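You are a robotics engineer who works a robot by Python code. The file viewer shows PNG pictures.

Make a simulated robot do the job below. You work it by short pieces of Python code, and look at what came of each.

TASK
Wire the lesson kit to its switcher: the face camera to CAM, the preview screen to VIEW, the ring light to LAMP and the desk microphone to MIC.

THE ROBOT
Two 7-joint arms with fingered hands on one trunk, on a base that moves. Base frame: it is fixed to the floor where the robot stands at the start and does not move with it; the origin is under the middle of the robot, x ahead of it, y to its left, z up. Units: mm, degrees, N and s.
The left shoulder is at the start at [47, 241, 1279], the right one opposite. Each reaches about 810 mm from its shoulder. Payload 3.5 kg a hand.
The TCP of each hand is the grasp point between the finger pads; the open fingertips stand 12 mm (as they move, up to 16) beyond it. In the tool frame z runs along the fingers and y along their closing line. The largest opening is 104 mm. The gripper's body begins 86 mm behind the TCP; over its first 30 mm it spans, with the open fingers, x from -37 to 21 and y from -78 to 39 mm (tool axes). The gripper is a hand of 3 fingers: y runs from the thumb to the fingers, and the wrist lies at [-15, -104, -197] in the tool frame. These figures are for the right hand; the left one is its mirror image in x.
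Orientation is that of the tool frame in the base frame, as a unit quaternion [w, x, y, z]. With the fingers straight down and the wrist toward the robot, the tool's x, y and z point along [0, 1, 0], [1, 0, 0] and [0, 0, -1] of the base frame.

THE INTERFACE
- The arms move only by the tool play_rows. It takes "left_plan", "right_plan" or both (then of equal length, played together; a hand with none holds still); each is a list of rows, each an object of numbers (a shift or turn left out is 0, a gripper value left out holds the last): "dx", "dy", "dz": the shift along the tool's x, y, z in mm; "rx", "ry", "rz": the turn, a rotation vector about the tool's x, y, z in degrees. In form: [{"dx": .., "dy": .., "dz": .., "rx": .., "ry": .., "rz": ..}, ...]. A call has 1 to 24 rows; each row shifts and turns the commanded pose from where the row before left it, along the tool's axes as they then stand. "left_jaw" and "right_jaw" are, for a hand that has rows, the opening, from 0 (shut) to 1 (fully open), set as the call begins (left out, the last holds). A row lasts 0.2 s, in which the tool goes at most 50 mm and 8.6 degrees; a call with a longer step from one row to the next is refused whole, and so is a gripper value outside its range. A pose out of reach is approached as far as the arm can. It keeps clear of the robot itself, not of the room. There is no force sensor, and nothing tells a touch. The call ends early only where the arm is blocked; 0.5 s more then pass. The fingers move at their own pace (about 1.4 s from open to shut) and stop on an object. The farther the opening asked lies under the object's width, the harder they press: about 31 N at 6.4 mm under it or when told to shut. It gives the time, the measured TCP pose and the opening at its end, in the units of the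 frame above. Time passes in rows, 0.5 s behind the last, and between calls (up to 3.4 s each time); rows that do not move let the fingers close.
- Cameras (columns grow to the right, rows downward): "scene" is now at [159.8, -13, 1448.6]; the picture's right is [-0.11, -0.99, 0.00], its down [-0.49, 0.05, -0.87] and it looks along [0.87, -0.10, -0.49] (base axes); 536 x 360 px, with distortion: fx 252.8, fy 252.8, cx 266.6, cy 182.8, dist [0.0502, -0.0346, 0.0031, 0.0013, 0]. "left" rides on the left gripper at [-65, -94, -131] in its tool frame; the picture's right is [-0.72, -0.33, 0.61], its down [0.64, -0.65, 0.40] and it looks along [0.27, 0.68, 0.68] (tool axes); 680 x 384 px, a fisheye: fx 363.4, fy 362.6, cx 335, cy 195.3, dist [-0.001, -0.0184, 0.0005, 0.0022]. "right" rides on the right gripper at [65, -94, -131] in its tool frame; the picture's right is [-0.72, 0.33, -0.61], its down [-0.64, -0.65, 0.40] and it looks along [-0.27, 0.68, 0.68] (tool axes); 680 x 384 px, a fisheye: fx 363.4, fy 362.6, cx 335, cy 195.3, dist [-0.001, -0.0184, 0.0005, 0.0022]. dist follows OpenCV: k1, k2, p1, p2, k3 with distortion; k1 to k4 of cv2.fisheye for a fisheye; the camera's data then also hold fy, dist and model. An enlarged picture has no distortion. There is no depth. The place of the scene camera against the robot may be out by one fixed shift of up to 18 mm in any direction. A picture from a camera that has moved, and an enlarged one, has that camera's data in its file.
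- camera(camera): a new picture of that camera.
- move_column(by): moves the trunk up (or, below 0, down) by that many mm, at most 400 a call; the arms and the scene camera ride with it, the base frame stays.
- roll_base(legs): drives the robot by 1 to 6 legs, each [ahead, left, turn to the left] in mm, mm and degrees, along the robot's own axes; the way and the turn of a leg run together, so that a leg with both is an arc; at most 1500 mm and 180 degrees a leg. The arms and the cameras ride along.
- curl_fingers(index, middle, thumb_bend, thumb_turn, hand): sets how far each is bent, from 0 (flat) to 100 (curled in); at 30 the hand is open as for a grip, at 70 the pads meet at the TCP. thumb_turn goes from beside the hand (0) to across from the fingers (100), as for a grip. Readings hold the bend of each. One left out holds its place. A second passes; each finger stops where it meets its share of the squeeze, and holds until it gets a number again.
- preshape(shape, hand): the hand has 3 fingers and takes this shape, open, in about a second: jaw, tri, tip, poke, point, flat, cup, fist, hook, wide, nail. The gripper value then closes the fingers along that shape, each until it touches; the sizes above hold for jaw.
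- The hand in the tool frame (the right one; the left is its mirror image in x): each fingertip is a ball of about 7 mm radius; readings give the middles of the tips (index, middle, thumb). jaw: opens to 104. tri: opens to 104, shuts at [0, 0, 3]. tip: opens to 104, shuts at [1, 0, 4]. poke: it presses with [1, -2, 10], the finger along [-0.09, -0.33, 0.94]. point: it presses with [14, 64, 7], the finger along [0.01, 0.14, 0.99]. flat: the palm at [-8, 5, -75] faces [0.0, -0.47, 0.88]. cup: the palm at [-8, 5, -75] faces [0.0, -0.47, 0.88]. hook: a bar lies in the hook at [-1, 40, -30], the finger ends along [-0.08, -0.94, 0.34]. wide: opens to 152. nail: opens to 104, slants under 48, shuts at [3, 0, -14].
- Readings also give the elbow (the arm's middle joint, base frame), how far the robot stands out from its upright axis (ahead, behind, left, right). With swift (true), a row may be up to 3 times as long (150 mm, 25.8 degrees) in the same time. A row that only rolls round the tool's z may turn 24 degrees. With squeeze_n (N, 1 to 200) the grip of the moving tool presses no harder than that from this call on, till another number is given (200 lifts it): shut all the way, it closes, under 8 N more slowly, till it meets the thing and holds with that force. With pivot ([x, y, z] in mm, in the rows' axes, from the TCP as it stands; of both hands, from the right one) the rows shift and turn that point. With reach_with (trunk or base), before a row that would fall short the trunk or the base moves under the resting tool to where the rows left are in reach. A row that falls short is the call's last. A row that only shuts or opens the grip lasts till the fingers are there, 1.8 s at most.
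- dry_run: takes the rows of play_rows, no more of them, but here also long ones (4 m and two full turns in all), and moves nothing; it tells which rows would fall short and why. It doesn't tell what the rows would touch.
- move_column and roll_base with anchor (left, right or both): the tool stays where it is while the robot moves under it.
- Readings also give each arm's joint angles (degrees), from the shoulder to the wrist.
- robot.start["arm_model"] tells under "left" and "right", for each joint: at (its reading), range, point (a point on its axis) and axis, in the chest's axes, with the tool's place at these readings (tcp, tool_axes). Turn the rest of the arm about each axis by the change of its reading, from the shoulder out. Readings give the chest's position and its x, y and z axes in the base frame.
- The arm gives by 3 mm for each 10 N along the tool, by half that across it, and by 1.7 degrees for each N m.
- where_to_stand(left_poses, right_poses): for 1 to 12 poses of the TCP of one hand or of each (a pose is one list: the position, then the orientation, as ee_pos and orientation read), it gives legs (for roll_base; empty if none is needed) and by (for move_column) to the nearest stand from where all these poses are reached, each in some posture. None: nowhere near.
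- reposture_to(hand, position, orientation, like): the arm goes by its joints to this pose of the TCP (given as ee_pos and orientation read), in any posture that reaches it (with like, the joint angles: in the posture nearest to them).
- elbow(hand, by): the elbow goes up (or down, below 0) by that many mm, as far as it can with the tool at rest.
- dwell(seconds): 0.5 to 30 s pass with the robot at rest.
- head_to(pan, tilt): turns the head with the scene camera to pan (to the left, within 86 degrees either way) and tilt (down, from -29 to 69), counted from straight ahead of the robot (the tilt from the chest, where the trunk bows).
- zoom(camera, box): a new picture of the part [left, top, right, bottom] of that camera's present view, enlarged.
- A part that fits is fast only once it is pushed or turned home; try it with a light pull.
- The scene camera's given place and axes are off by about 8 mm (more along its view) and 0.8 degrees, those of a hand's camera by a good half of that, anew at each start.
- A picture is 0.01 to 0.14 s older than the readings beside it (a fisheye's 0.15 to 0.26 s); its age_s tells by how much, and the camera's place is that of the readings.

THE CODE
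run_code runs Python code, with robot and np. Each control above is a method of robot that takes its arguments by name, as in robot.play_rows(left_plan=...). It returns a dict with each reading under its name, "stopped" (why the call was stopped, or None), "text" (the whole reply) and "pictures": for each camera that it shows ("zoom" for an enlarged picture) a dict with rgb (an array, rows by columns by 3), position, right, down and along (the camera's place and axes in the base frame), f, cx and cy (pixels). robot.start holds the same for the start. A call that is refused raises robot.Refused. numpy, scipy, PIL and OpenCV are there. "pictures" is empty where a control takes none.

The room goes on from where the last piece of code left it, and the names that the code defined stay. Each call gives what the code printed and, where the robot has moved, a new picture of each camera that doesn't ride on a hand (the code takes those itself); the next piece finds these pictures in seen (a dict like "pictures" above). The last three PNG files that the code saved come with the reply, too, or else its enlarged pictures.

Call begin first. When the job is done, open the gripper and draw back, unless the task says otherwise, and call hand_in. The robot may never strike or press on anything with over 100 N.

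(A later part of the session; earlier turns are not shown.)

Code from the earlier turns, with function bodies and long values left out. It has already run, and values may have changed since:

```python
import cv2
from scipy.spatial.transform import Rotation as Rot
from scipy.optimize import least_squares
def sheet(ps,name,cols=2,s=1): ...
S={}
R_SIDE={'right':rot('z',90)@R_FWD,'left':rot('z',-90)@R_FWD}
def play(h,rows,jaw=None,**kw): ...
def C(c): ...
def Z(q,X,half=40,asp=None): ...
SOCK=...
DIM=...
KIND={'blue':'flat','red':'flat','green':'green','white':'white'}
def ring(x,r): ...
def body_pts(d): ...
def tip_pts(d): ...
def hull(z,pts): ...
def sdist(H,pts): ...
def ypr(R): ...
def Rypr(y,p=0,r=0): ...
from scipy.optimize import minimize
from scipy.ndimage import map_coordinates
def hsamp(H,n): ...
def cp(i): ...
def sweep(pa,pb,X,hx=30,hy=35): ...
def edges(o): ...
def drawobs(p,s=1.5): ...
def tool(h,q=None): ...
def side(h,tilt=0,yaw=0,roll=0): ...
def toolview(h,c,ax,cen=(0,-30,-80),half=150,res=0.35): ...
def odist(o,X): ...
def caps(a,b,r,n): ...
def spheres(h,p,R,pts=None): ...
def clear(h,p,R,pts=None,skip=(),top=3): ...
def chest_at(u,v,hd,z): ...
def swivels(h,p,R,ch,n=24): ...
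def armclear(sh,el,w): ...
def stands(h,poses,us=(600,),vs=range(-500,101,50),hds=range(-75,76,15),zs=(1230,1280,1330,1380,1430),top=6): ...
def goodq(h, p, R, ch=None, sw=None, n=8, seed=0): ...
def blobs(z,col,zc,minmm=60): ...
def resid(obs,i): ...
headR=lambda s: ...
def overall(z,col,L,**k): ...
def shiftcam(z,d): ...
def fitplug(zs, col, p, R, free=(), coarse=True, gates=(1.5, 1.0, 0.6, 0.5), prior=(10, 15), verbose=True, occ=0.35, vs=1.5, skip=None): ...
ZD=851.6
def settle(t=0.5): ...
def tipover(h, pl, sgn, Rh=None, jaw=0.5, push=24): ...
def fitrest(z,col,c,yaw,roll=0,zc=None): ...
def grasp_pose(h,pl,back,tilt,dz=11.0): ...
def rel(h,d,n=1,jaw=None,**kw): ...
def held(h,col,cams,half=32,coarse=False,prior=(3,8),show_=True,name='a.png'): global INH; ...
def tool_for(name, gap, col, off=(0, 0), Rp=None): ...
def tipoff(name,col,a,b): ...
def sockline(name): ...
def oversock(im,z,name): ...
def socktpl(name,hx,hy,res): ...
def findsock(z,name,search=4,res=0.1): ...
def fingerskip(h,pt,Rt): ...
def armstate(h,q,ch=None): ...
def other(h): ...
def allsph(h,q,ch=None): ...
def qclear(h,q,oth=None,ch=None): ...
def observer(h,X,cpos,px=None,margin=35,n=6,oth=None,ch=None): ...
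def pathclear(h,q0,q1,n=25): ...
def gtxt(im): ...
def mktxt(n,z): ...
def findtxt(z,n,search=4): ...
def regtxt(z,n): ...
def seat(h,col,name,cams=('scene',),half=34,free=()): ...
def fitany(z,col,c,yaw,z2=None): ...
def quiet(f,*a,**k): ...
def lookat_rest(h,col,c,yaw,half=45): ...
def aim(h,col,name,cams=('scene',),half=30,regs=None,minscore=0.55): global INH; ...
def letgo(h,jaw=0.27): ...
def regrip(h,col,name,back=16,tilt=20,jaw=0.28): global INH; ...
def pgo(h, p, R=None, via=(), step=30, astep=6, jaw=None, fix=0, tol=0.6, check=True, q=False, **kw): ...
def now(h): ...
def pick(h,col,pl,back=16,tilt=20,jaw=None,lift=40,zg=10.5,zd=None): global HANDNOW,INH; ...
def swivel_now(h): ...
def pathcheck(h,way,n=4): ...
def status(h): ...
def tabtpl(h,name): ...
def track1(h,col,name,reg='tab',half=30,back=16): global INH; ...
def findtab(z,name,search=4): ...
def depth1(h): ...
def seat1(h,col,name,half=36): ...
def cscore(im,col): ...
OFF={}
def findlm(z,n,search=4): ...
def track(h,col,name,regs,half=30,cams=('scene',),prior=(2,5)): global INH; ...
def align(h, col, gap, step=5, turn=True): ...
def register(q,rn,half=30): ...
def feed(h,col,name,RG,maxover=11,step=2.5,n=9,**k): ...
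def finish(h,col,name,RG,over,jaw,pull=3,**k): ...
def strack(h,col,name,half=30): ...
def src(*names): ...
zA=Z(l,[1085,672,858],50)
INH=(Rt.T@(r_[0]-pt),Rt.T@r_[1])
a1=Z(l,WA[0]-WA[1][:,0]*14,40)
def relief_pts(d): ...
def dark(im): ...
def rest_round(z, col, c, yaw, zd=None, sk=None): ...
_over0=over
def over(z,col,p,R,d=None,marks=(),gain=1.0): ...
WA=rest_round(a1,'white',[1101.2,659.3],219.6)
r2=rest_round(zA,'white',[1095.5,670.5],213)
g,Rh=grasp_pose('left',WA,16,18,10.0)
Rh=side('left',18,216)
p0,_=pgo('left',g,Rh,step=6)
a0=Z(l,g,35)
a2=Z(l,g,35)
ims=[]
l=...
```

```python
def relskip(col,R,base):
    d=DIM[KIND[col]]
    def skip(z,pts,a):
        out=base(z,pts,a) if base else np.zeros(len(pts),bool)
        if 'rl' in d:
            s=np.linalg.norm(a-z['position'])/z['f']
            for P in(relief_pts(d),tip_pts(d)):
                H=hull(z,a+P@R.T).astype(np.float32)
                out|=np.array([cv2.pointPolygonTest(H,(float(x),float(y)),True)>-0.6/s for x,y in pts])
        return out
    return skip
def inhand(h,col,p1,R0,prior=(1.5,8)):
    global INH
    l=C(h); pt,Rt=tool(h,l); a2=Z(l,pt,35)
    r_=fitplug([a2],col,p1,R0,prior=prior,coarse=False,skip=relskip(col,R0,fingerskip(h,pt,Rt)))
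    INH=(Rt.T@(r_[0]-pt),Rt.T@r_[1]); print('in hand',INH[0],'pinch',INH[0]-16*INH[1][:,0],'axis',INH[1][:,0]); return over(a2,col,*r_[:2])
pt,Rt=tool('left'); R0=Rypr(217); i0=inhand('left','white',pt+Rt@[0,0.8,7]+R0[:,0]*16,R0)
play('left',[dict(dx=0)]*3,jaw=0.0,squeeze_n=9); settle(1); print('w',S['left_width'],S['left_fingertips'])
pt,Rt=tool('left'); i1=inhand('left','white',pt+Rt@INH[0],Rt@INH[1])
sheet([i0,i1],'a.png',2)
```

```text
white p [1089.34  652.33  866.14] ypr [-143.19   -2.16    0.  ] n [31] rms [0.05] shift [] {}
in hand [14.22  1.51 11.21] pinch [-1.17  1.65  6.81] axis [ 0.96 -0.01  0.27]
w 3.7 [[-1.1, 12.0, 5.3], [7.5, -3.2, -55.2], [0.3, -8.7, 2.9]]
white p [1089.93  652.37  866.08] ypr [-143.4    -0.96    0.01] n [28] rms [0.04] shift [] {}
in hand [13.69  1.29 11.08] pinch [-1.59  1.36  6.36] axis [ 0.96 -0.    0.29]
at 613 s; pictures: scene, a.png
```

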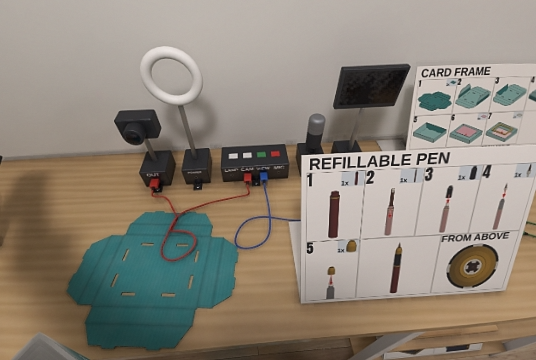

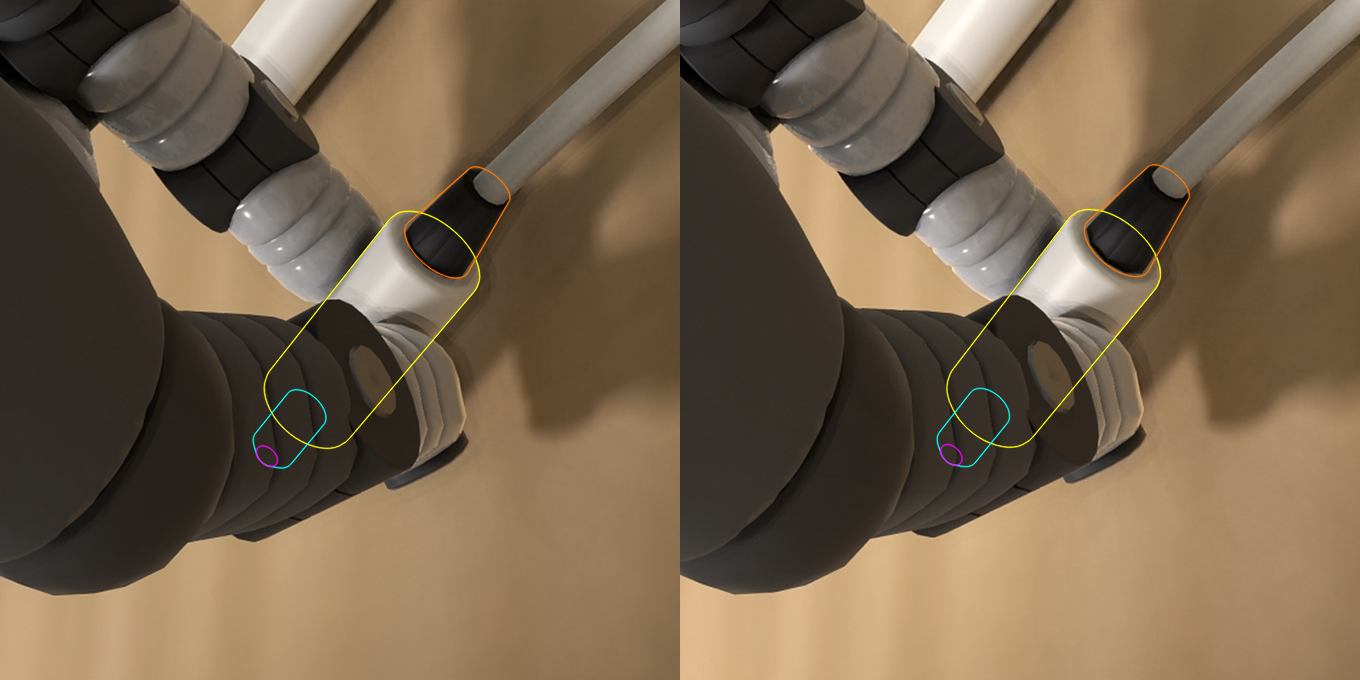

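```python
def look(h,X=None,half=40,k=1.5):
    l=C(h); pt,Rt=tool(h,l); return [cv2.resize(l['rgb'],None,fx=k,fy=k,interpolation=cv2.INTER_CUBIC),cv2.resize(Z(l,pt if X is None else X,half)['rgb'],(int(384*k),)*2)]
play('left',[dict(dx=0)],jaw=0.0,squeeze_n=8)
way=[(np.array([1108,660,900.]),side('left',14,208)),(np.array([1130,640,970.]),side('left',8,170)),(np.array([1150,600,1000.]),side('left',5,130))]
pathcheck('left',way,2)
pgo('left',way[-1][0],way[-1][1],via=way[:-1],step=12,astep=4); print(S['left_fingertips'])
sheet(look('left'),'a.png',2)
```

```text
[1107.  661.  886.] [(93, 'desk', 'palm'), (125, 'wallL', 'palm')] L 558 [188, 192, 195, 194, 190, 187, 186]
[1108.  660.  900.] [(108, 'desk', 'palm'), (128, 'wallL', 'palm')] L 539 [197, 201, 205, 208, 203, 187, 173]
[1119.  650.  935.] [(139, 'wallL', 'palm'), (143, 'desk', 'palm')] L 488 [210, 217, 221, 221, 216, 164, 144]
[1130.  640.  970.] [(152, 'wallL', 'palm'), (174, 'facecam', 'cam')] L 443 [234, 242, 228, 223, 222, 155, 130]
[1140.  620.  985.] [(172, 'facecam', 'cam'), (173, 'wallL', 'palm')] L 412 [255, 263, 223, 217, 224, 148, 121]
[1150.  600. 1000.] [(191, 'lens', 'cam'), (195, 'facecam', 'cam')] L 394 [271, 263, 220, 214, 231, 149, 119]
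left at [1150.76  601.09 1000.82] err [-0.76 -1.09 -0.82] [-0.33  0.16  0.32] w 5.2 elbow [ 804.  527. 1118.] q [-35.  44.  63. 107.  31. -84.  38.]
[[-0.6, 11.6, 3.6], [7.5, -3.2, -55.2], [0.3, -8.7, 2.9]]
at 619 s; pictures: scene
```

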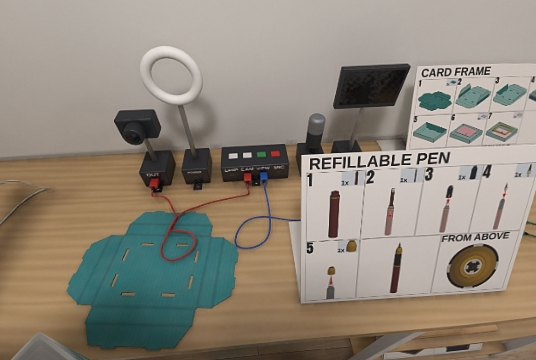

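```python
def look(h,X=None,half=40,k=1.4):
    l=C(h); pt,Rt=tool(h,l); return [np.hstack([cv2.resize(l['rgb'],(int(680*k),int(384*k)),interpolation=cv2.INTER_CUBIC),cv2.resize(Z(l,pt if X is None else X,half)['rgb'],(int(384*k),)*2)])]
sheet(look('left'),'a.png',1)
```

```text
at 619 s; pictures: a.png
```

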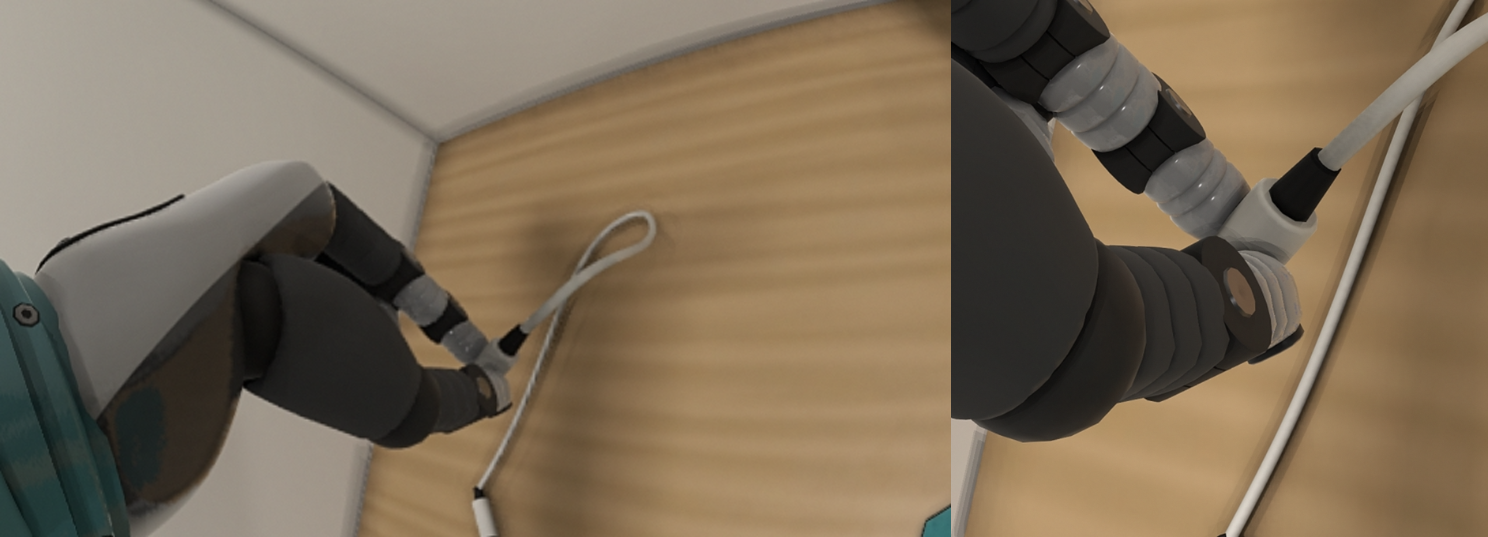

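```python
way=[(np.array([1160,500,1030.]),side('left',3,100)),(np.array([1130,400,1020.]),side('left',5,70)),(np.array([1130,320,990.]),side('left',8,50))]
pathcheck('left',way,2)
pgo('left',way[-1][0],way[-1][1],via=way[:-1],step=14,astep=4); print(S['left_fingertips']); status('left')
sheet(look('left'),'a.png',1)
```

```text
[1156.  551. 1016.] [(199, 'lens', 'cam'), (209, 'facecam', 'cam')] L 368 [283, 275, 222, 213, 234, 146, 115]
[1160.  500. 1030.] [(169, 'facecam', 'palm'), (174, 'lens', 'palm')] L 349 [285, 284, 226, 212, 237, 146, 114]
[1145.  450. 1025.] [(136, 'lens', 'palm'), (138, 'facecam', 'palm')] L 321 [282, 287, 225, 213, 232, 137, 102]
[1130.  400. 1020.] [(112, 'lens', 'palm'), (126, 'facecam', 'palm')] L 299 [277, 284, 226, 213, 226, 131, 94]
[1130.  360. 1005.] [(96, 'lens', 'palm'), (119, 'facecam', 'palm')] L 292 [257, 264, 228, 215, 215, 123, 86]
[1130.  320.  990.] [(94, 'lens', 'palm'), (120, 'facecam', 'palm')] L 290 [237, 242, 235, 219, 205, 117, 81]
left at [1130.28  318.58  989.7 ] err [-0.28  1.42  0.3 ] [ 0.1  -0.06  0.04] w 5.2 elbow [ 818.  534. 1134.] q [-39.  49.  44. 132.  57. -67.  -2.]
[[-0.6, 11.6, 3.6], [7.5, -3.2, -55.2], [0.3, -8.7, 2.9]]
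clear [(93, 'lens', 'palm'), (119, 'facecam', 'palm'), (133, 'ring', 'palm'), (156, 'pole', 'palm')] swivel 112
at 625 s; pictures: scene, a.png
```

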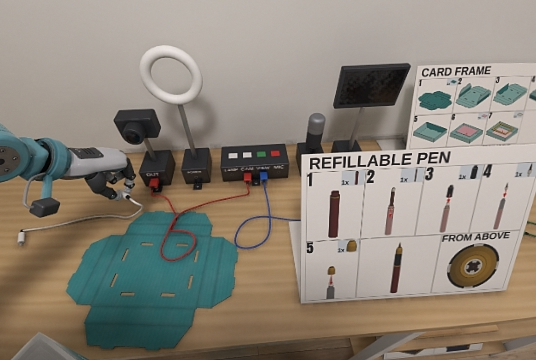

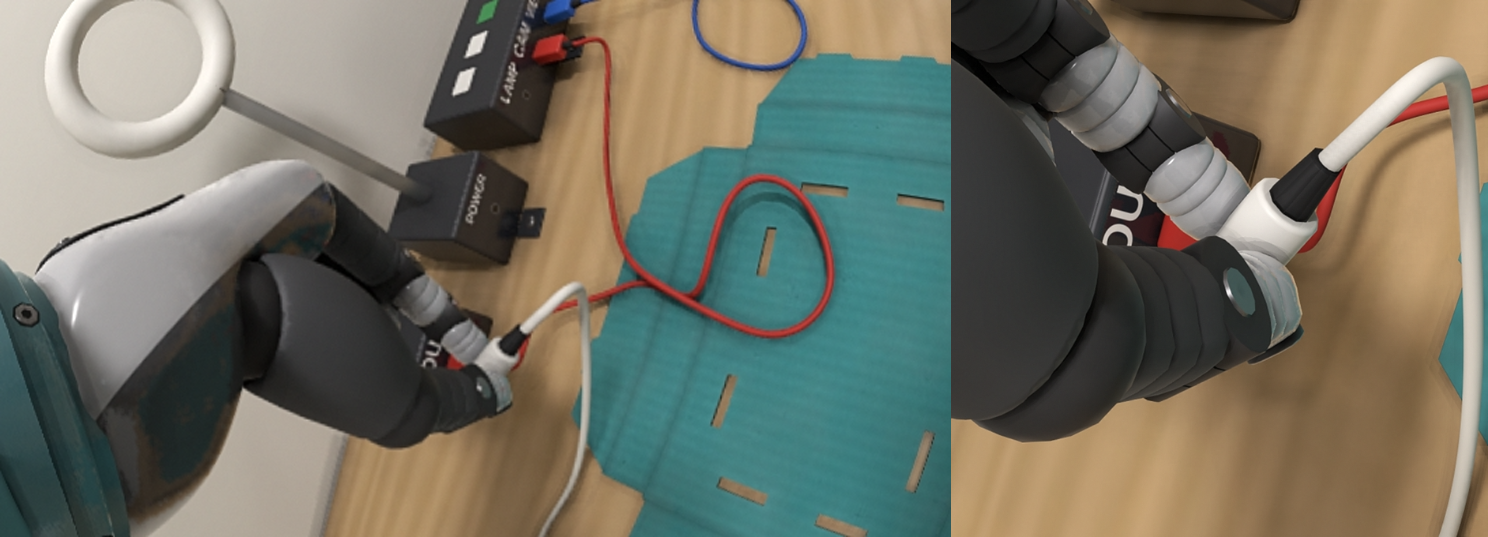

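```python
way=[(np.array([1170,240,950.]),side('left',12,30)),(np.array([1195,160,920.]),side('left',16,10))]
pathcheck('left',way,2)
pgo('left',way[-1][0],way[-1][1],via=way[:-1],step=14,astep=4); print(S['left_fingertips']); status('left')
q=C('scene'); z=Z(q,[1160,330,855],170); sheet(look('left')+[cv2.resize(z['rgb'],None,fx=2,fy=2,interpolation=cv2.INTER_CUBIC)],'a.png',1)
```

```text
[1150.  280.  970.] [(81, 'lens', 'palm'), (104, 'facecam', 'palm')] L 310 [201, 204, 205, 203, 194, 111, 79]
[1170.  240.  950.] [(88, 'lens', 'palm'), (102, 'facecam', 'palm')] L 336 [168, 169, 168, 167, 166, 109, 80]
[1182.  200.  935.] [(92, 'lens', 'flange'), (96, 'lens', 'palm')] L 358 [143, 143, 142, 141, 140, 109, 81]
[1195.  160.  920.] [(94, 'lens', 'flange'), (98, 'lens', 'wrist')] L 385 [122, 118, 115, 114, 115, 111, 85]
left at [1195.28  159.11  918.76] err [-0.28  0.89  1.24] [ 0.05  0.09 -0.28] w 5.2 elbow [ 955.  467. 1118.] q [ 10.  59. -16. 109.  62. -52. -32.]
[[-0.6, 11.6, 3.6], [7.5, -3.2, -55.2], [0.3, -8.7, 2.9]]
clear [(95, 'lens', 'flange'), (98, 'lens', 'wrist'), (98, 'switcher', 'palm'), (102, 'lampbox', 'palm')] swivel 111
at 629 s; pictures: scene, a.png
```

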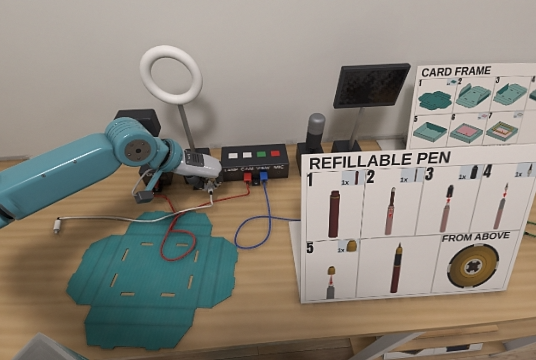

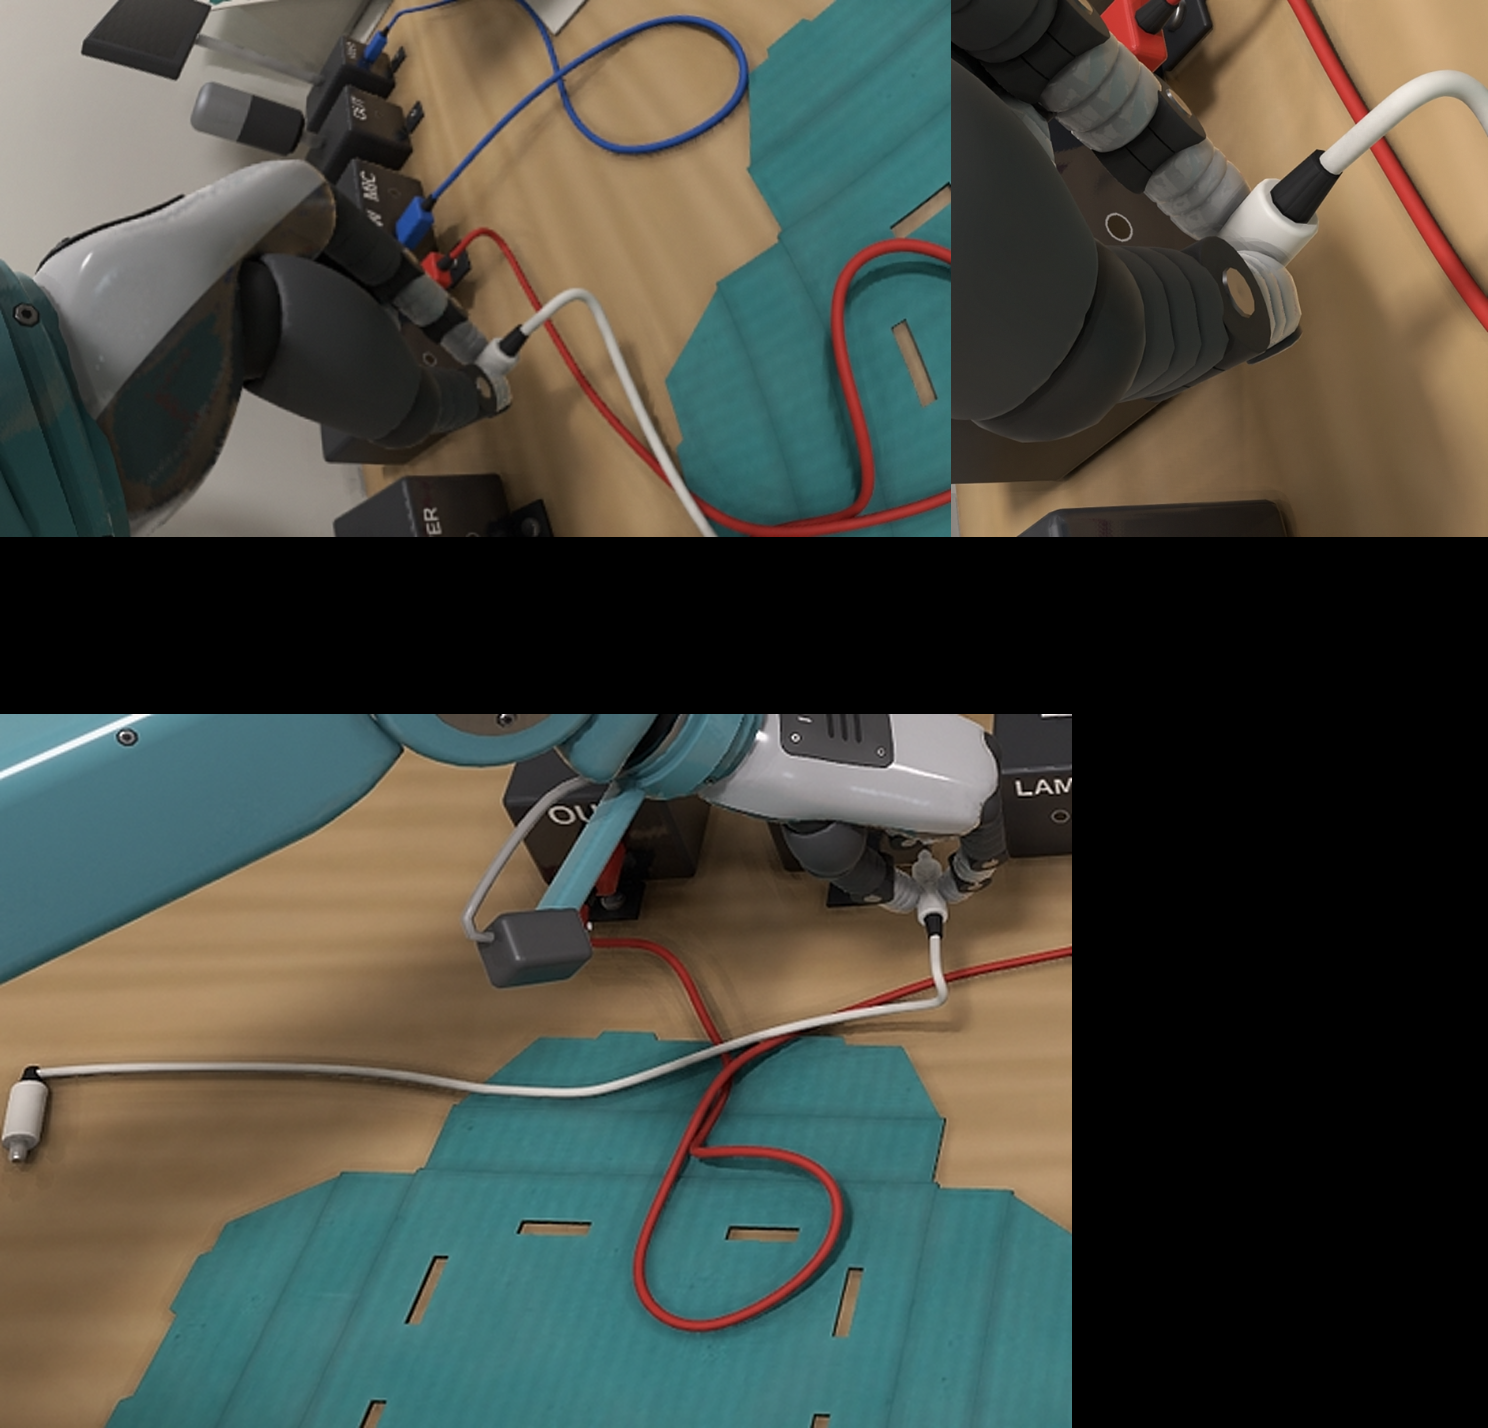

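```python
p,R=tool_for('LAMP',20,'white'); print(p,ypr(R@R_SIDE['left'].T))
pgo('left',p,R,via=[(p+[-8,10,15],R)],step=10,astep=3); status('left')
l=C('left'); pt,Rt=tool('left',l); p0=pt+Rt@INH[0]; R0=Rt@INH[1]; X=p0-R0[:,0]*6
zl=Z(l,p0-R0[:,0]*16,34); zs=shiftcam(Z(C('scene'),X,34),-OFF['scene'])
up=lambda im,k=1.9: cv2.resize(im,None,fx=k,fy=k,interpolation=cv2.INTER_CUBIC)
sheet([zl['rgb'],up(np.clip(zs['rgb']*1.2,0,255).astype(np.uint8)),over(zl,'white',p0,R0),up(over(zs,'white',p0,R0,gain=1.2))],'a.png',2)
```

```text
[1222.4   108.92  887.05] [ -0.09 -17.16   0.  ]
left at [1222.1   109.71  886.32] err [ 0.31 -0.79  0.73] [-0.11  0.04  0.11] w 2.4 elbow [ 980.  413. 1090.] q [ 24.  49. -26.  93.  67. -54. -52.]
clear [(58, 'switcher', 'palm'), (73, 'lens', 'wrist'), (74, 'ring', 'wrist'), (75, 'pole', 'flange')] swivel 118
at 631 s; pictures: scene
```

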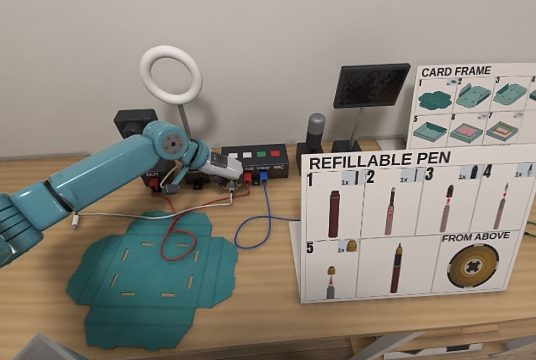

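```python
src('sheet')
def sheet(ims,name='a.png',cols=2,k=1):
    rows=[ims[i:i+cols] for i in range(0,len(ims),cols)]; H=[max(i.shape[0] for i in r) for r in rows]; W=max(sum(i.shape[1] for i in r) for r in rows)
    out=np.zeros((sum(H),W,3),np.uint8); y=0
    for r,h_ in zip(rows,H):
        x=0
        for i in r: out[y:y+i.shape[0],x:x+i.shape[1]]=i; x+=i.shape[1]
        y+=h_
    k=min(k,1800/max(out.shape[:2]))
    if k!=1: out=cv2.resize(out,None,fx=k,fy=k,interpolation=cv2.INTER_AREA)
    cv2.imwrite(name,out[...,::-1])
sheet([zl['rgb'],up(np.clip(zs['rgb']*1.2,0,255).astype(np.uint8)),over(zl,'white',p0,R0),up(over(zs,'white',p0,R0,gain=1.2))],'a.png',2); print(S['left_fingertips'])
```

```text
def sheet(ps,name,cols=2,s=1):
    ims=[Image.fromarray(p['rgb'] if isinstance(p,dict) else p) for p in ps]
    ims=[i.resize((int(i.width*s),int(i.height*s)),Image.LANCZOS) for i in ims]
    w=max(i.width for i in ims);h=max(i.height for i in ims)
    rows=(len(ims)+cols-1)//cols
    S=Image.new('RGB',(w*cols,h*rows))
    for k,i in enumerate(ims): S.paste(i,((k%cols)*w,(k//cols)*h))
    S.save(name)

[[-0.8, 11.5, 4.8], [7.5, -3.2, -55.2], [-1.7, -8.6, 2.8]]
at 631 s; pictures: a.png
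```

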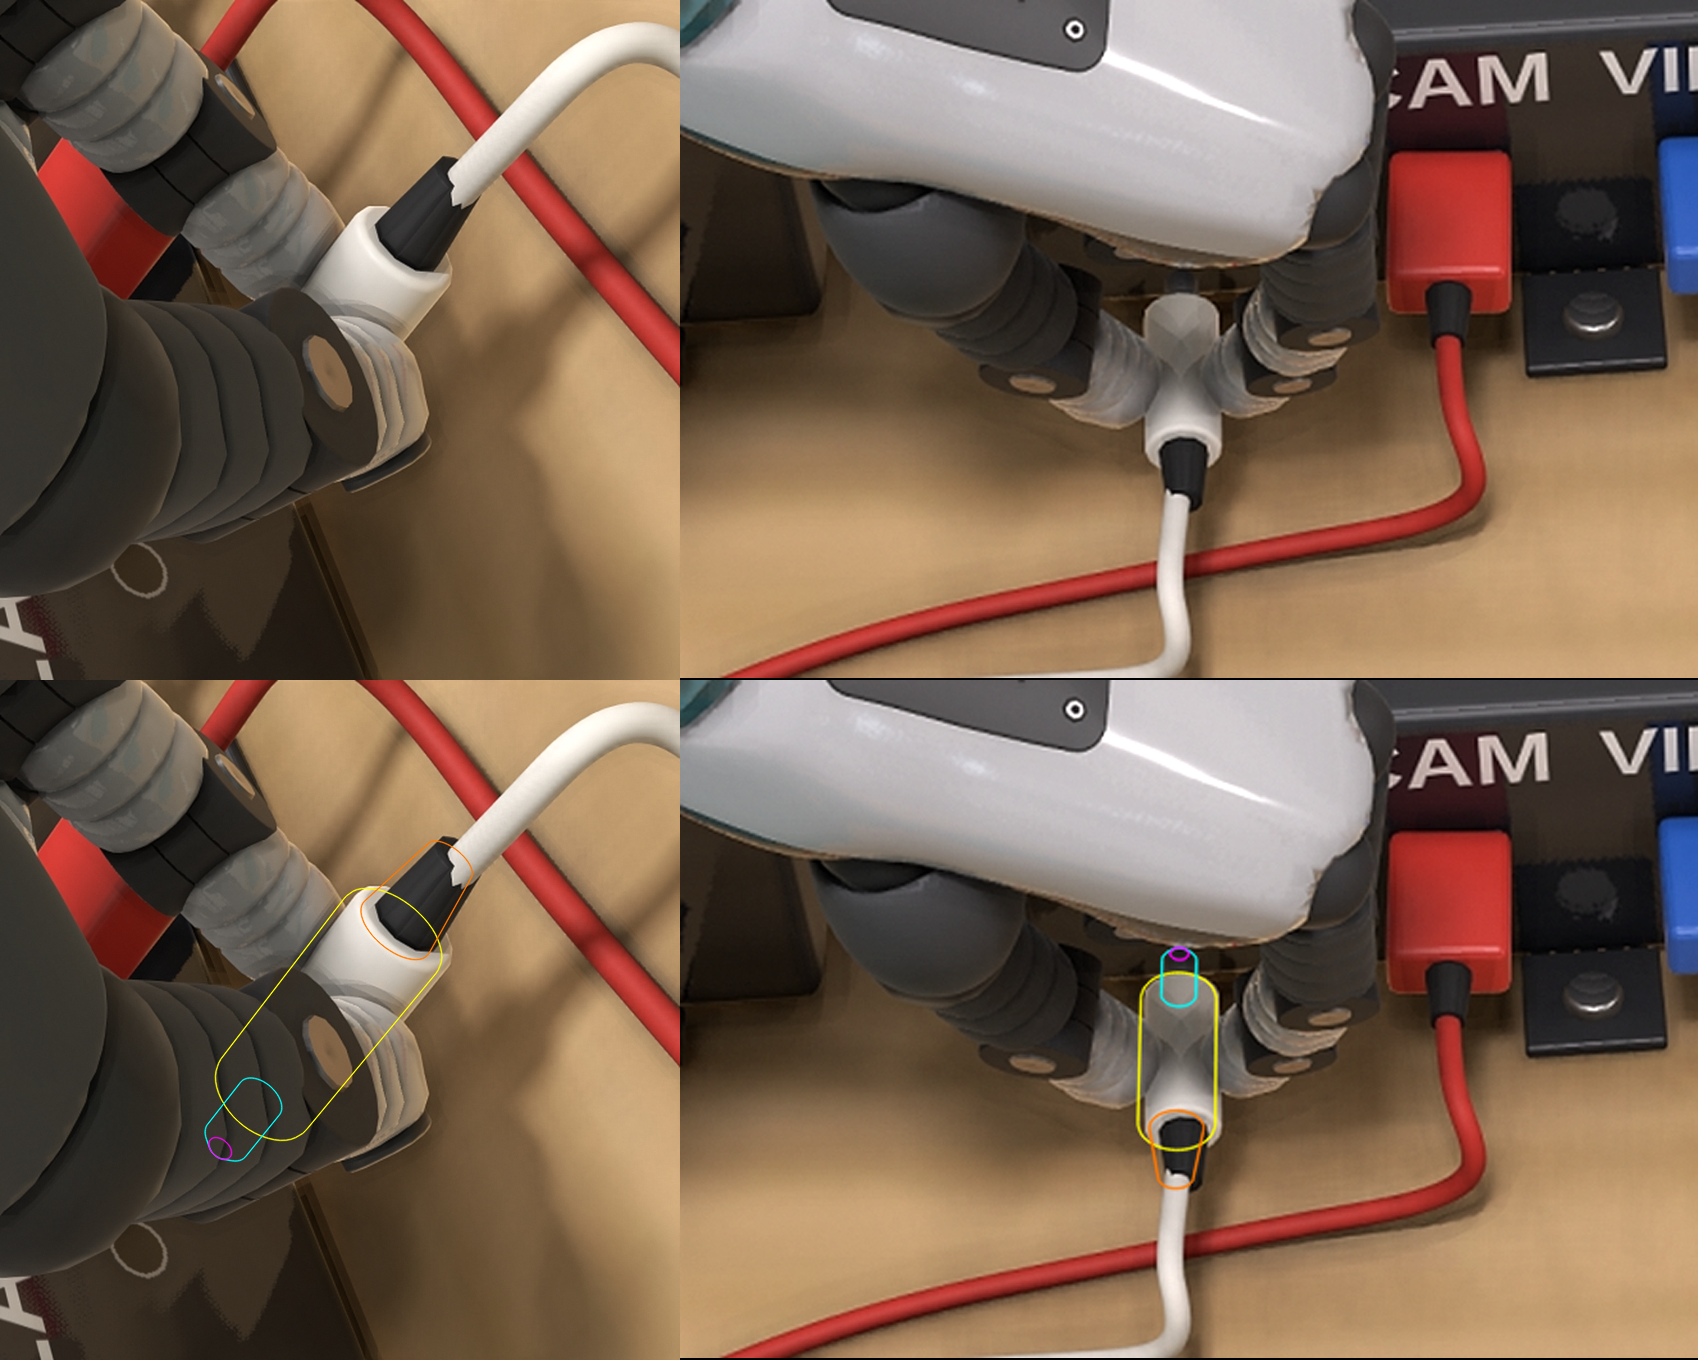

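```python
def inpoly(H,pts,m):
    H=H.astype(np.float32); return np.array([cv2.pointPolygonTest(H,(float(x),float(y)),True)>-m for x,y in pts])
def fitround(zs,col,p,R,prior=(2,6),vs=0.3,skip=None,gates=(2.0,1.4,0.9,0.6,0.5),verbose=True):
    d=DIM[KIND[col]]; p=np.array(p,float); nv=len(zs); bp,rp,tp=body_pts(d),relief_pts(d),tip_pts(d)
    cab=np.concatenate([ring(-d['L']-d['rl']+2.0,3.2),ring(-d['L']-d['rl']-6,4)])
    Sc=[(cscore(z['rgb'],col),dark(z['rgb'])) for z in zs]; sc=[np.linalg.norm(p-z['position'])/z['f'] for z in zs]
    x=np.zeros(5+3*(nv-1)); pw=np.array([1/prior[0]]*3+[1/prior[1]]*2)
    def un(x): return p+x[:3],R@Rot.from_rotvec(np.radians([0,x[3],x[4]])).as_matrix()
    def views(x): return [zs[0]]+[shiftcam(z,o) for z,o in zip(zs[1:],x[5:].reshape(-1,3))]
    for g in gates:
        a,b=un(x); cc=[]
        for z,ss,s in zip(views(x),Sc,sc):
            Hb,Hr,Ht,Hc=[hull(z,a+P@b.T) for P in(bp,rp,tp,cab)]; behind=(z['position']-a)@b[:,0]<-d['L']; c2=[]
            for part,(H,s_) in enumerate(zip((Hb,Hr),ss)):
                pt,nn=hsamp(H,120 if part==0 else 50); m=max(g/s,2.5); t=np.arange(-m-1.5,m+1.51,0.25)
                Q=pt[:,None]+nn[:,None]*t[None,:,None]; pr=map_coordinates(s_,[Q[...,1],Q[...,0]],order=1,mode='nearest')
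                gr=pr[:,:-12]-pr[:,12:]; k=gr.argmax(1); mx=gr.max(1); ok=(mx>0.25)&(k>0)&(k<gr.shape[1]-1)
                if skip is not None: ok&=~skip(z,pt,a-b[:,0]*(d['L']/2 if part==0 else d['L']))
                if part==0: ok&=~inpoly(Hr,pt,0.6/s)&~inpoly(Ht,pt,0.4/s)
                else:
                    ok&=~inpoly(Hc,pt,0)
                    if not behind: ok&=~inpoly(Hb,pt,0.3/s)
                w=np.clip(gr-0.8*mx[:,None],0,None); tt=(w*t[6:-6]).sum(1)/(w.sum(1)+1e-9); c2.append((pt+nn*tt[:,None])[ok])
            cc.append(c2)
        def dist(x):
            a,b=un(x); return [sdist(hull(z,a+P@b.T),c)*s if len(c) else np.zeros(0) for z,c2,s in zip(views(x),cc,sc) for P,c in zip((bp,rp),c2)]
        f=lambda x: np.concatenate(dist(x)+[x[:5]*pw*0.3,x[5:]/vs*0.3])
        def J(x,h=0.02): return np.stack([(f(x+h*e)-f(x-h*e))/(2*h) for e in np.eye(len(x))],1)
        n_=sum(len(c) for c2 in cc for c in c2)
        def loss(zz):
            r=np.empty((3,len(zz))); r[0]=np.log1p(zz); r[1]=1/(1+zz); r[2]=-r[1]**2; r[0,n_:]=zz[n_:]; r[1,n_:]=1; r[2,n_:]=0; return r
        x=least_squares(f,x,jac=J,loss=loss,f_scale=g/3,max_nfev=15).x
    a,b=un(x); es=dist(x); fitround.views=views(x); fitround.pts=cc
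    if verbose: print(col,'p',a,'ypr',ypr(b)[:2],'n',[len(e) for e in es],'rms',[round(float(np.sqrt(np.mean(e**2))),2) if len(e) else None for e in es],'shift',x[5:])
    return a,b
def drawpts(im,c2,k=1):
    for c,cl in zip(c2,((0,255,0),(255,0,0))):
        for q_ in c: cv2.circle(im,(int(round(q_[0])),int(round(q_[1]))),1,cl,-1)
    return im
off,mx,ok=register(l,'LAMP'); print(off,mx,ok); OFF['left']=off
qs=C('scene'); print(register(qs,'MIC'),register(qs,'T:VIEW'))
zl2=shiftcam(zl,-off)
a,b=fitround([zl2,zs],'white',p0-off,R0,skip=fingerskip('left',pt-off,Rt)); print('tip',a+b[:,0]*9-SOCK['LAMP'])
v=fitround.views; sheet([drawpts(oversock(over(v[0],'white',a,b),v[0],'LAMP'),fitround.pts[0]),up(drawpts(over(v[1],'white',a,b,gain=1.2),fitround.pts[1]))],'a.png',2)
```

```text
[-0.05  0.34 -0.36] 0.7903136014938354 True
(array([-0.06,  0.51, -0.13]), 0.968164324760437, True) (array([-0.01,  0.55, -0.04]), 0.9815983176231384, True)
white p [1238.31  107.99  881.05] ypr [ 0.99 -4.35] n [30, 12, 54, 21] rms [0.17, 0.17, 0.09, 0.43] shift [-0.07  0.02 -0.07]
tip [-20.48   0.44   1.23]
at 631 s; pictures: a.png
```

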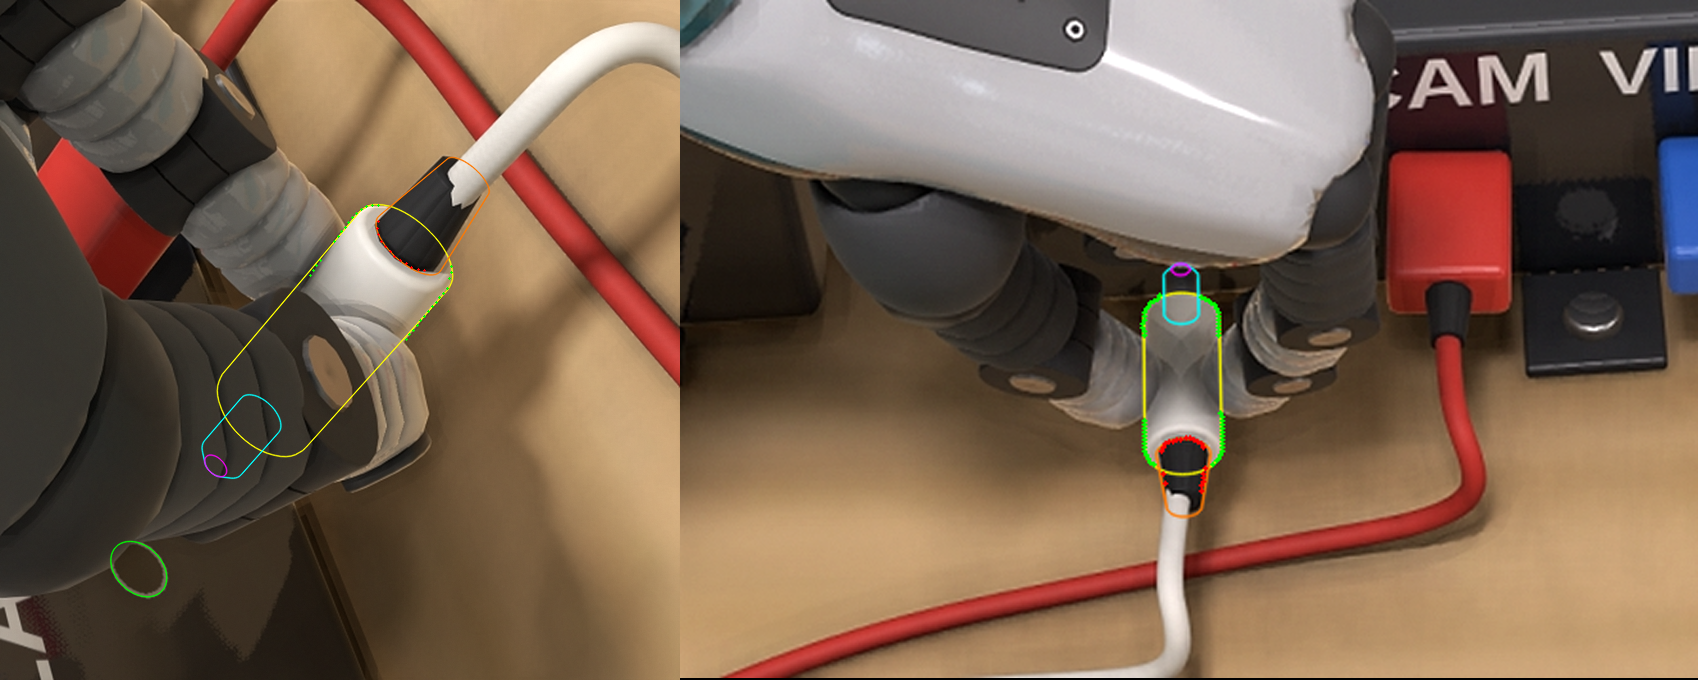

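```python
def dark(im):
    f=cv2.GaussianBlur(im.astype(np.float32),(0,0),0.7); s=f.sum(2); return np.clip((330-s)/170,0,1)*np.clip(1-((f[...,0]-f[...,2])/(s+20)-0.03)/0.13,0,1)
for rd0,rd1 in((8.4,5.4),(8.0,5.0),(7.7,5.0),(7.4,5.0),(7.7,5.4),(7.7,4.6)):
    DIM['white'].update(rd0=rd0,rd1=rd1); print(rd0,rd1)
    fitround([a1],'white',*WA,prior=(1,3)); fitround([zA],'white',*r2,prior=(1,3)); a,b=fitround([zl2,zs],'white',p0-off,R0,skip=fingerskip('left',pt-off,Rt))
```

```text
8.4 5.4
white p [1092.08  651.31  858.09] ypr [-138.86   -2.59] n [94, 27] rms [0.04, 0.22] shift []
white p [1082.88  663.51  857.31] ypr [-148.21   -0.77] n [95, 19] rms [0.05, 0.17] shift []
white p [1238.42  108.01  880.69] ypr [ 1.09 -3.65] n [32, 24, 53, 34] rms [0.18, 0.2, 0.08, 0.39] shift [-0.16  0.01 -0.15]
8.0 5.0
white p [1092.29  651.33  858.29] ypr [-138.91   -2.54] n [95, 32] rms [0.03, 0.19] shift []
white p [1082.87  663.42  857.42] ypr [-149.28    0.49] n [96, 19] rms [0.05, 0.07] shift []
white p [1238.45  108.08  880.48] ypr [ 1.24 -2.94] n [34, 32, 53, 33] rms [0.16, 0.23, 0.09, 0.22] shift [-0.16  0.04 -0.17]
7.7 5.0
white p [1092.42  651.31  858.42] ypr [-138.72   -2.75] n [96, 30] rms [0.03, 0.16] shift []
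white p [1082.87  663.35  857.49] ypr [-149.68    1.  ] n [97, 19] rms [0.05, 0.12] shift []
white p [1238.47  108.13  880.34] ypr [ 1.31 -2.44] n [36, 34, 54, 32] rms [0.17, 0.14, 0.11, 0.15] shift [-0.15  0.06 -0.17]
7.4 5.0
white p [1092.45  651.31  858.42] ypr [-138.75   -2.58] n [96, 32] rms [0.03, 0.2] shift []
white p [1082.89  663.32  857.5 ] ypr [-149.59    1.05] n [98, 19] rms [0.05, 0.19] shift []
white p [1238.47  108.2   880.19] ypr [ 1.32 -1.89] n [35, 34, 54, 32] rms [0.15, 0.07, 0.13, 0.11] shift [-0.14  0.11 -0.17]
7.7 5.4
white p [1092.32  651.32  858.32] ypr [-138.77   -2.72] n [96, 29] rms [0.03, 0.12] shift []
white p [1082.9   663.39  857.48] ypr [-149.19    0.33] n [97, 19] rms [0.05, 0.05] shift []
white p [1238.48  108.11  880.41] ypr [ 1.24 -2.67] n [34, 34, 54, 33] rms [0.15, 0.21, 0.1, 0.2] shift [-0.16  0.06 -0.17]
7.7 4.6
white p [1092.45  651.33  858.41] ypr [-138.88   -2.41] n [96, 29] rms [0.03, 0.22] shift []
white p [1082.87  663.35  857.46] ypr [-149.68    1.14] n [97, 19] rms [0.05, 0.2] shift []
white p [1238.45  108.14  880.37] ypr [ 1.29 -2.44] n [35, 33, 54, 32] rms [0.17, 0.1, 0.11, 0.11] shift [-0.14  0.07 -0.16]
at 631 s; pictures: none, as the robot has not moved
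```

```python
DIM['white'].update(rd0=7.7,rd1=5.2)
def track(h,col,name,regs,half=32,cams=('scene',),prior=(2,5)):
    global INH
    l=C(h); pt,Rt=tool(h,l); zs=[]; ms=[]; d=DIM[KIND[col]]
    for c in (h,)+tuple(cams):
        q=l if c==h else C(c); rns=regs.get(c)
        for rn in ([rns] if isinstance(rns,str) else rns or []):
            off,mx,ok=register(q,rn); ms.append((rn,round(mx,2),off.round(1).tolist()))
            if ok: OFF[c]=off; break
        if c==h: OFF.setdefault(h,np.zeros(3)); p0=pt+Rt@INH[0]-OFF[h]; R0=Rt@INH[1]; X=p0-R0[:,0]*(d['L']-d['tl'])/2
        zs.append(shiftcam(Z(q,X,half),-OFF.get(c,0)))
    a,b=fitround(zs,col,p0,R0,prior=prior,vs=0.3,skip=fingerskip(h,pt-OFF[h],Rt),verbose=False); vs=fitround.views
    INH=(Rt.T@(a+OFF[h]-pt),Rt.T@b); ft=np.array(S[h+'_fingertips']); track.front=a-SOCK[name]; track.tip=a+b[:,0]*d['tl']-SOCK[name]; track.R=b
    print(ms,'front',track.front.round(1),'tip',track.tip.round(1),'yp',ypr(b)[:2].round(1),'inhand',INH[0].round(1),'fingers',ft[0],ft[2],'w',S[h+'_width'])
    ims=[oversock(over(z,col,a,b,gain=1.2),z,name) for z in vs]
    return [im if im.shape[0]>600 else up(im) for im in ims]
RG={'left':['LAMP','T:LAMP','POWER']}
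t_=track('left','white','LAMP',RG); print([ (n,register(C('left'),n)) for n in('T:LAMP','POWER','T:POWER')])
align('left','white',14); t_=track('left','white','LAMP',RG); sheet(t_,'a.png',2)
```

```text
[('LAMP', 0.79, [-0.1, 0.3, -0.4])] front [-29.3   0.4  -0.2] tip [-20.3   0.6   0.2] yp [ 1.2 -2.4] inhand [13.3  1.3 11.6] fingers [-0.8 11.5  4.8] [-1.7 -8.6  2.8] w 2.4
[('T:LAMP', (array([ 0.13,  0.47, -0.28]), 0.565817654132843, False)), ('POWER', (array([1.93, 4.  , 2.52]), 0.0, False)), ('T:POWER', (array([1.81, 4.  , 2.86]), 0.0, False))]
[('LAMP', 0.5, [-0.2, 1.3, -1.3]), ('T:LAMP', 0.41, [0.1, 1.5, -1.3]), ('POWER', 0.0, [2.0, 4.0, 2.2])] front [-22.8   0.4  -0.7] tip [-13.8   0.2  -0.6] yp [-1.4 -0.6] inhand [14.3  2.4 12.1] fingers [-0.8 11.4  3.4] [-1.7 -8.6  2.8] w 4.5
at 632 s; pictures: scene, a.png
```

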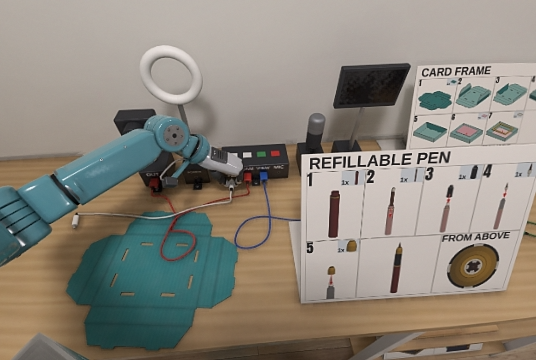

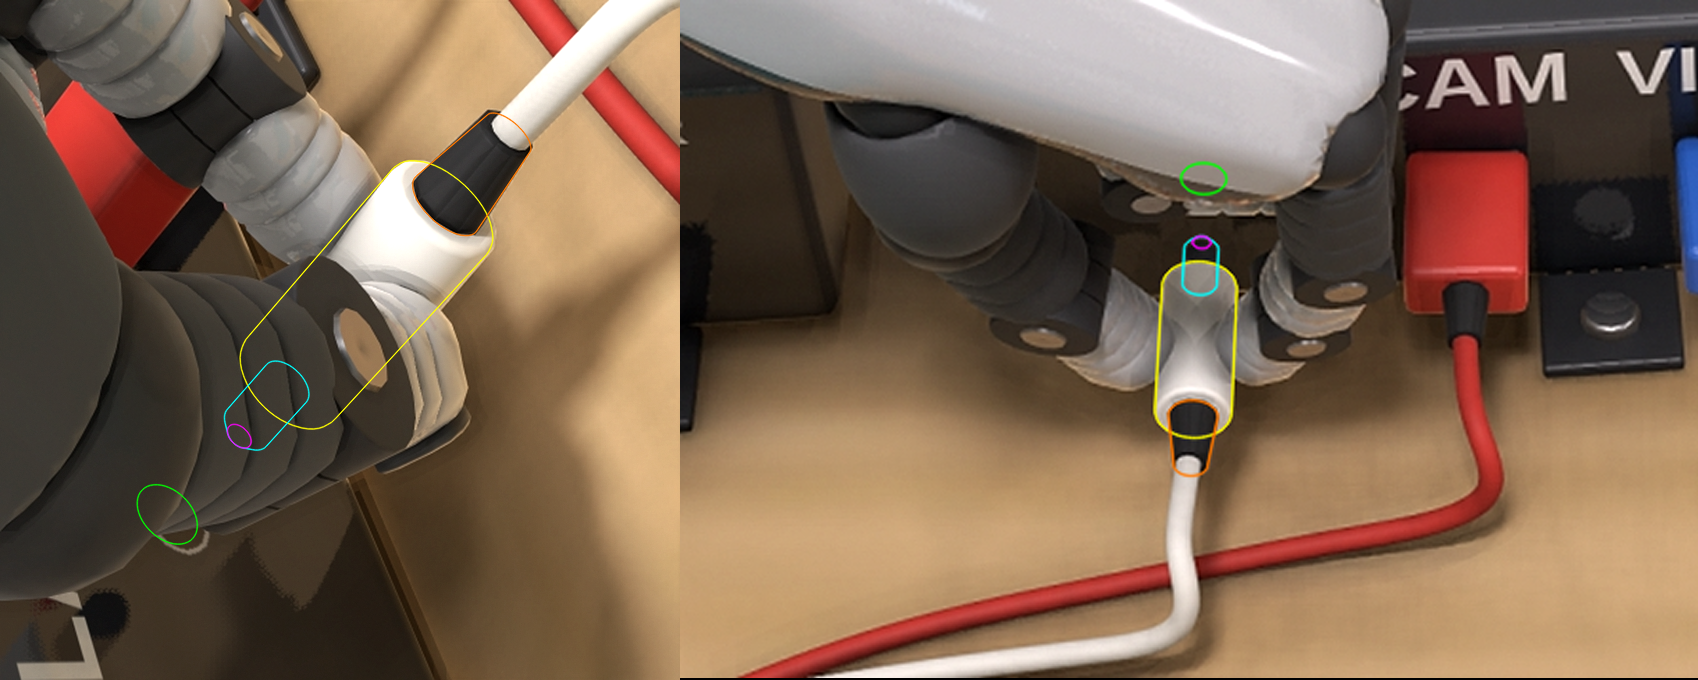

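```python
OFF['left']=np.array([-0.1,1.35,-1.3]); t_=track('left','white','LAMP',{})
l=C('left'); sheet(t_+[up(np.clip(l['rgb']*1.5,0,255).astype(np.uint8),2.2)],'a.png',2)
```

```text
[] front [-23.4   0.2   0.7] tip [-14.4  -0.    0.7] yp [-1.4 -0.1] inhand [13.7  1.6 11.4] fingers [-0.8 11.4  3.4] [-1.7 -8.6  2.8] w 4.5
at 632 s; pictures: a.png
```

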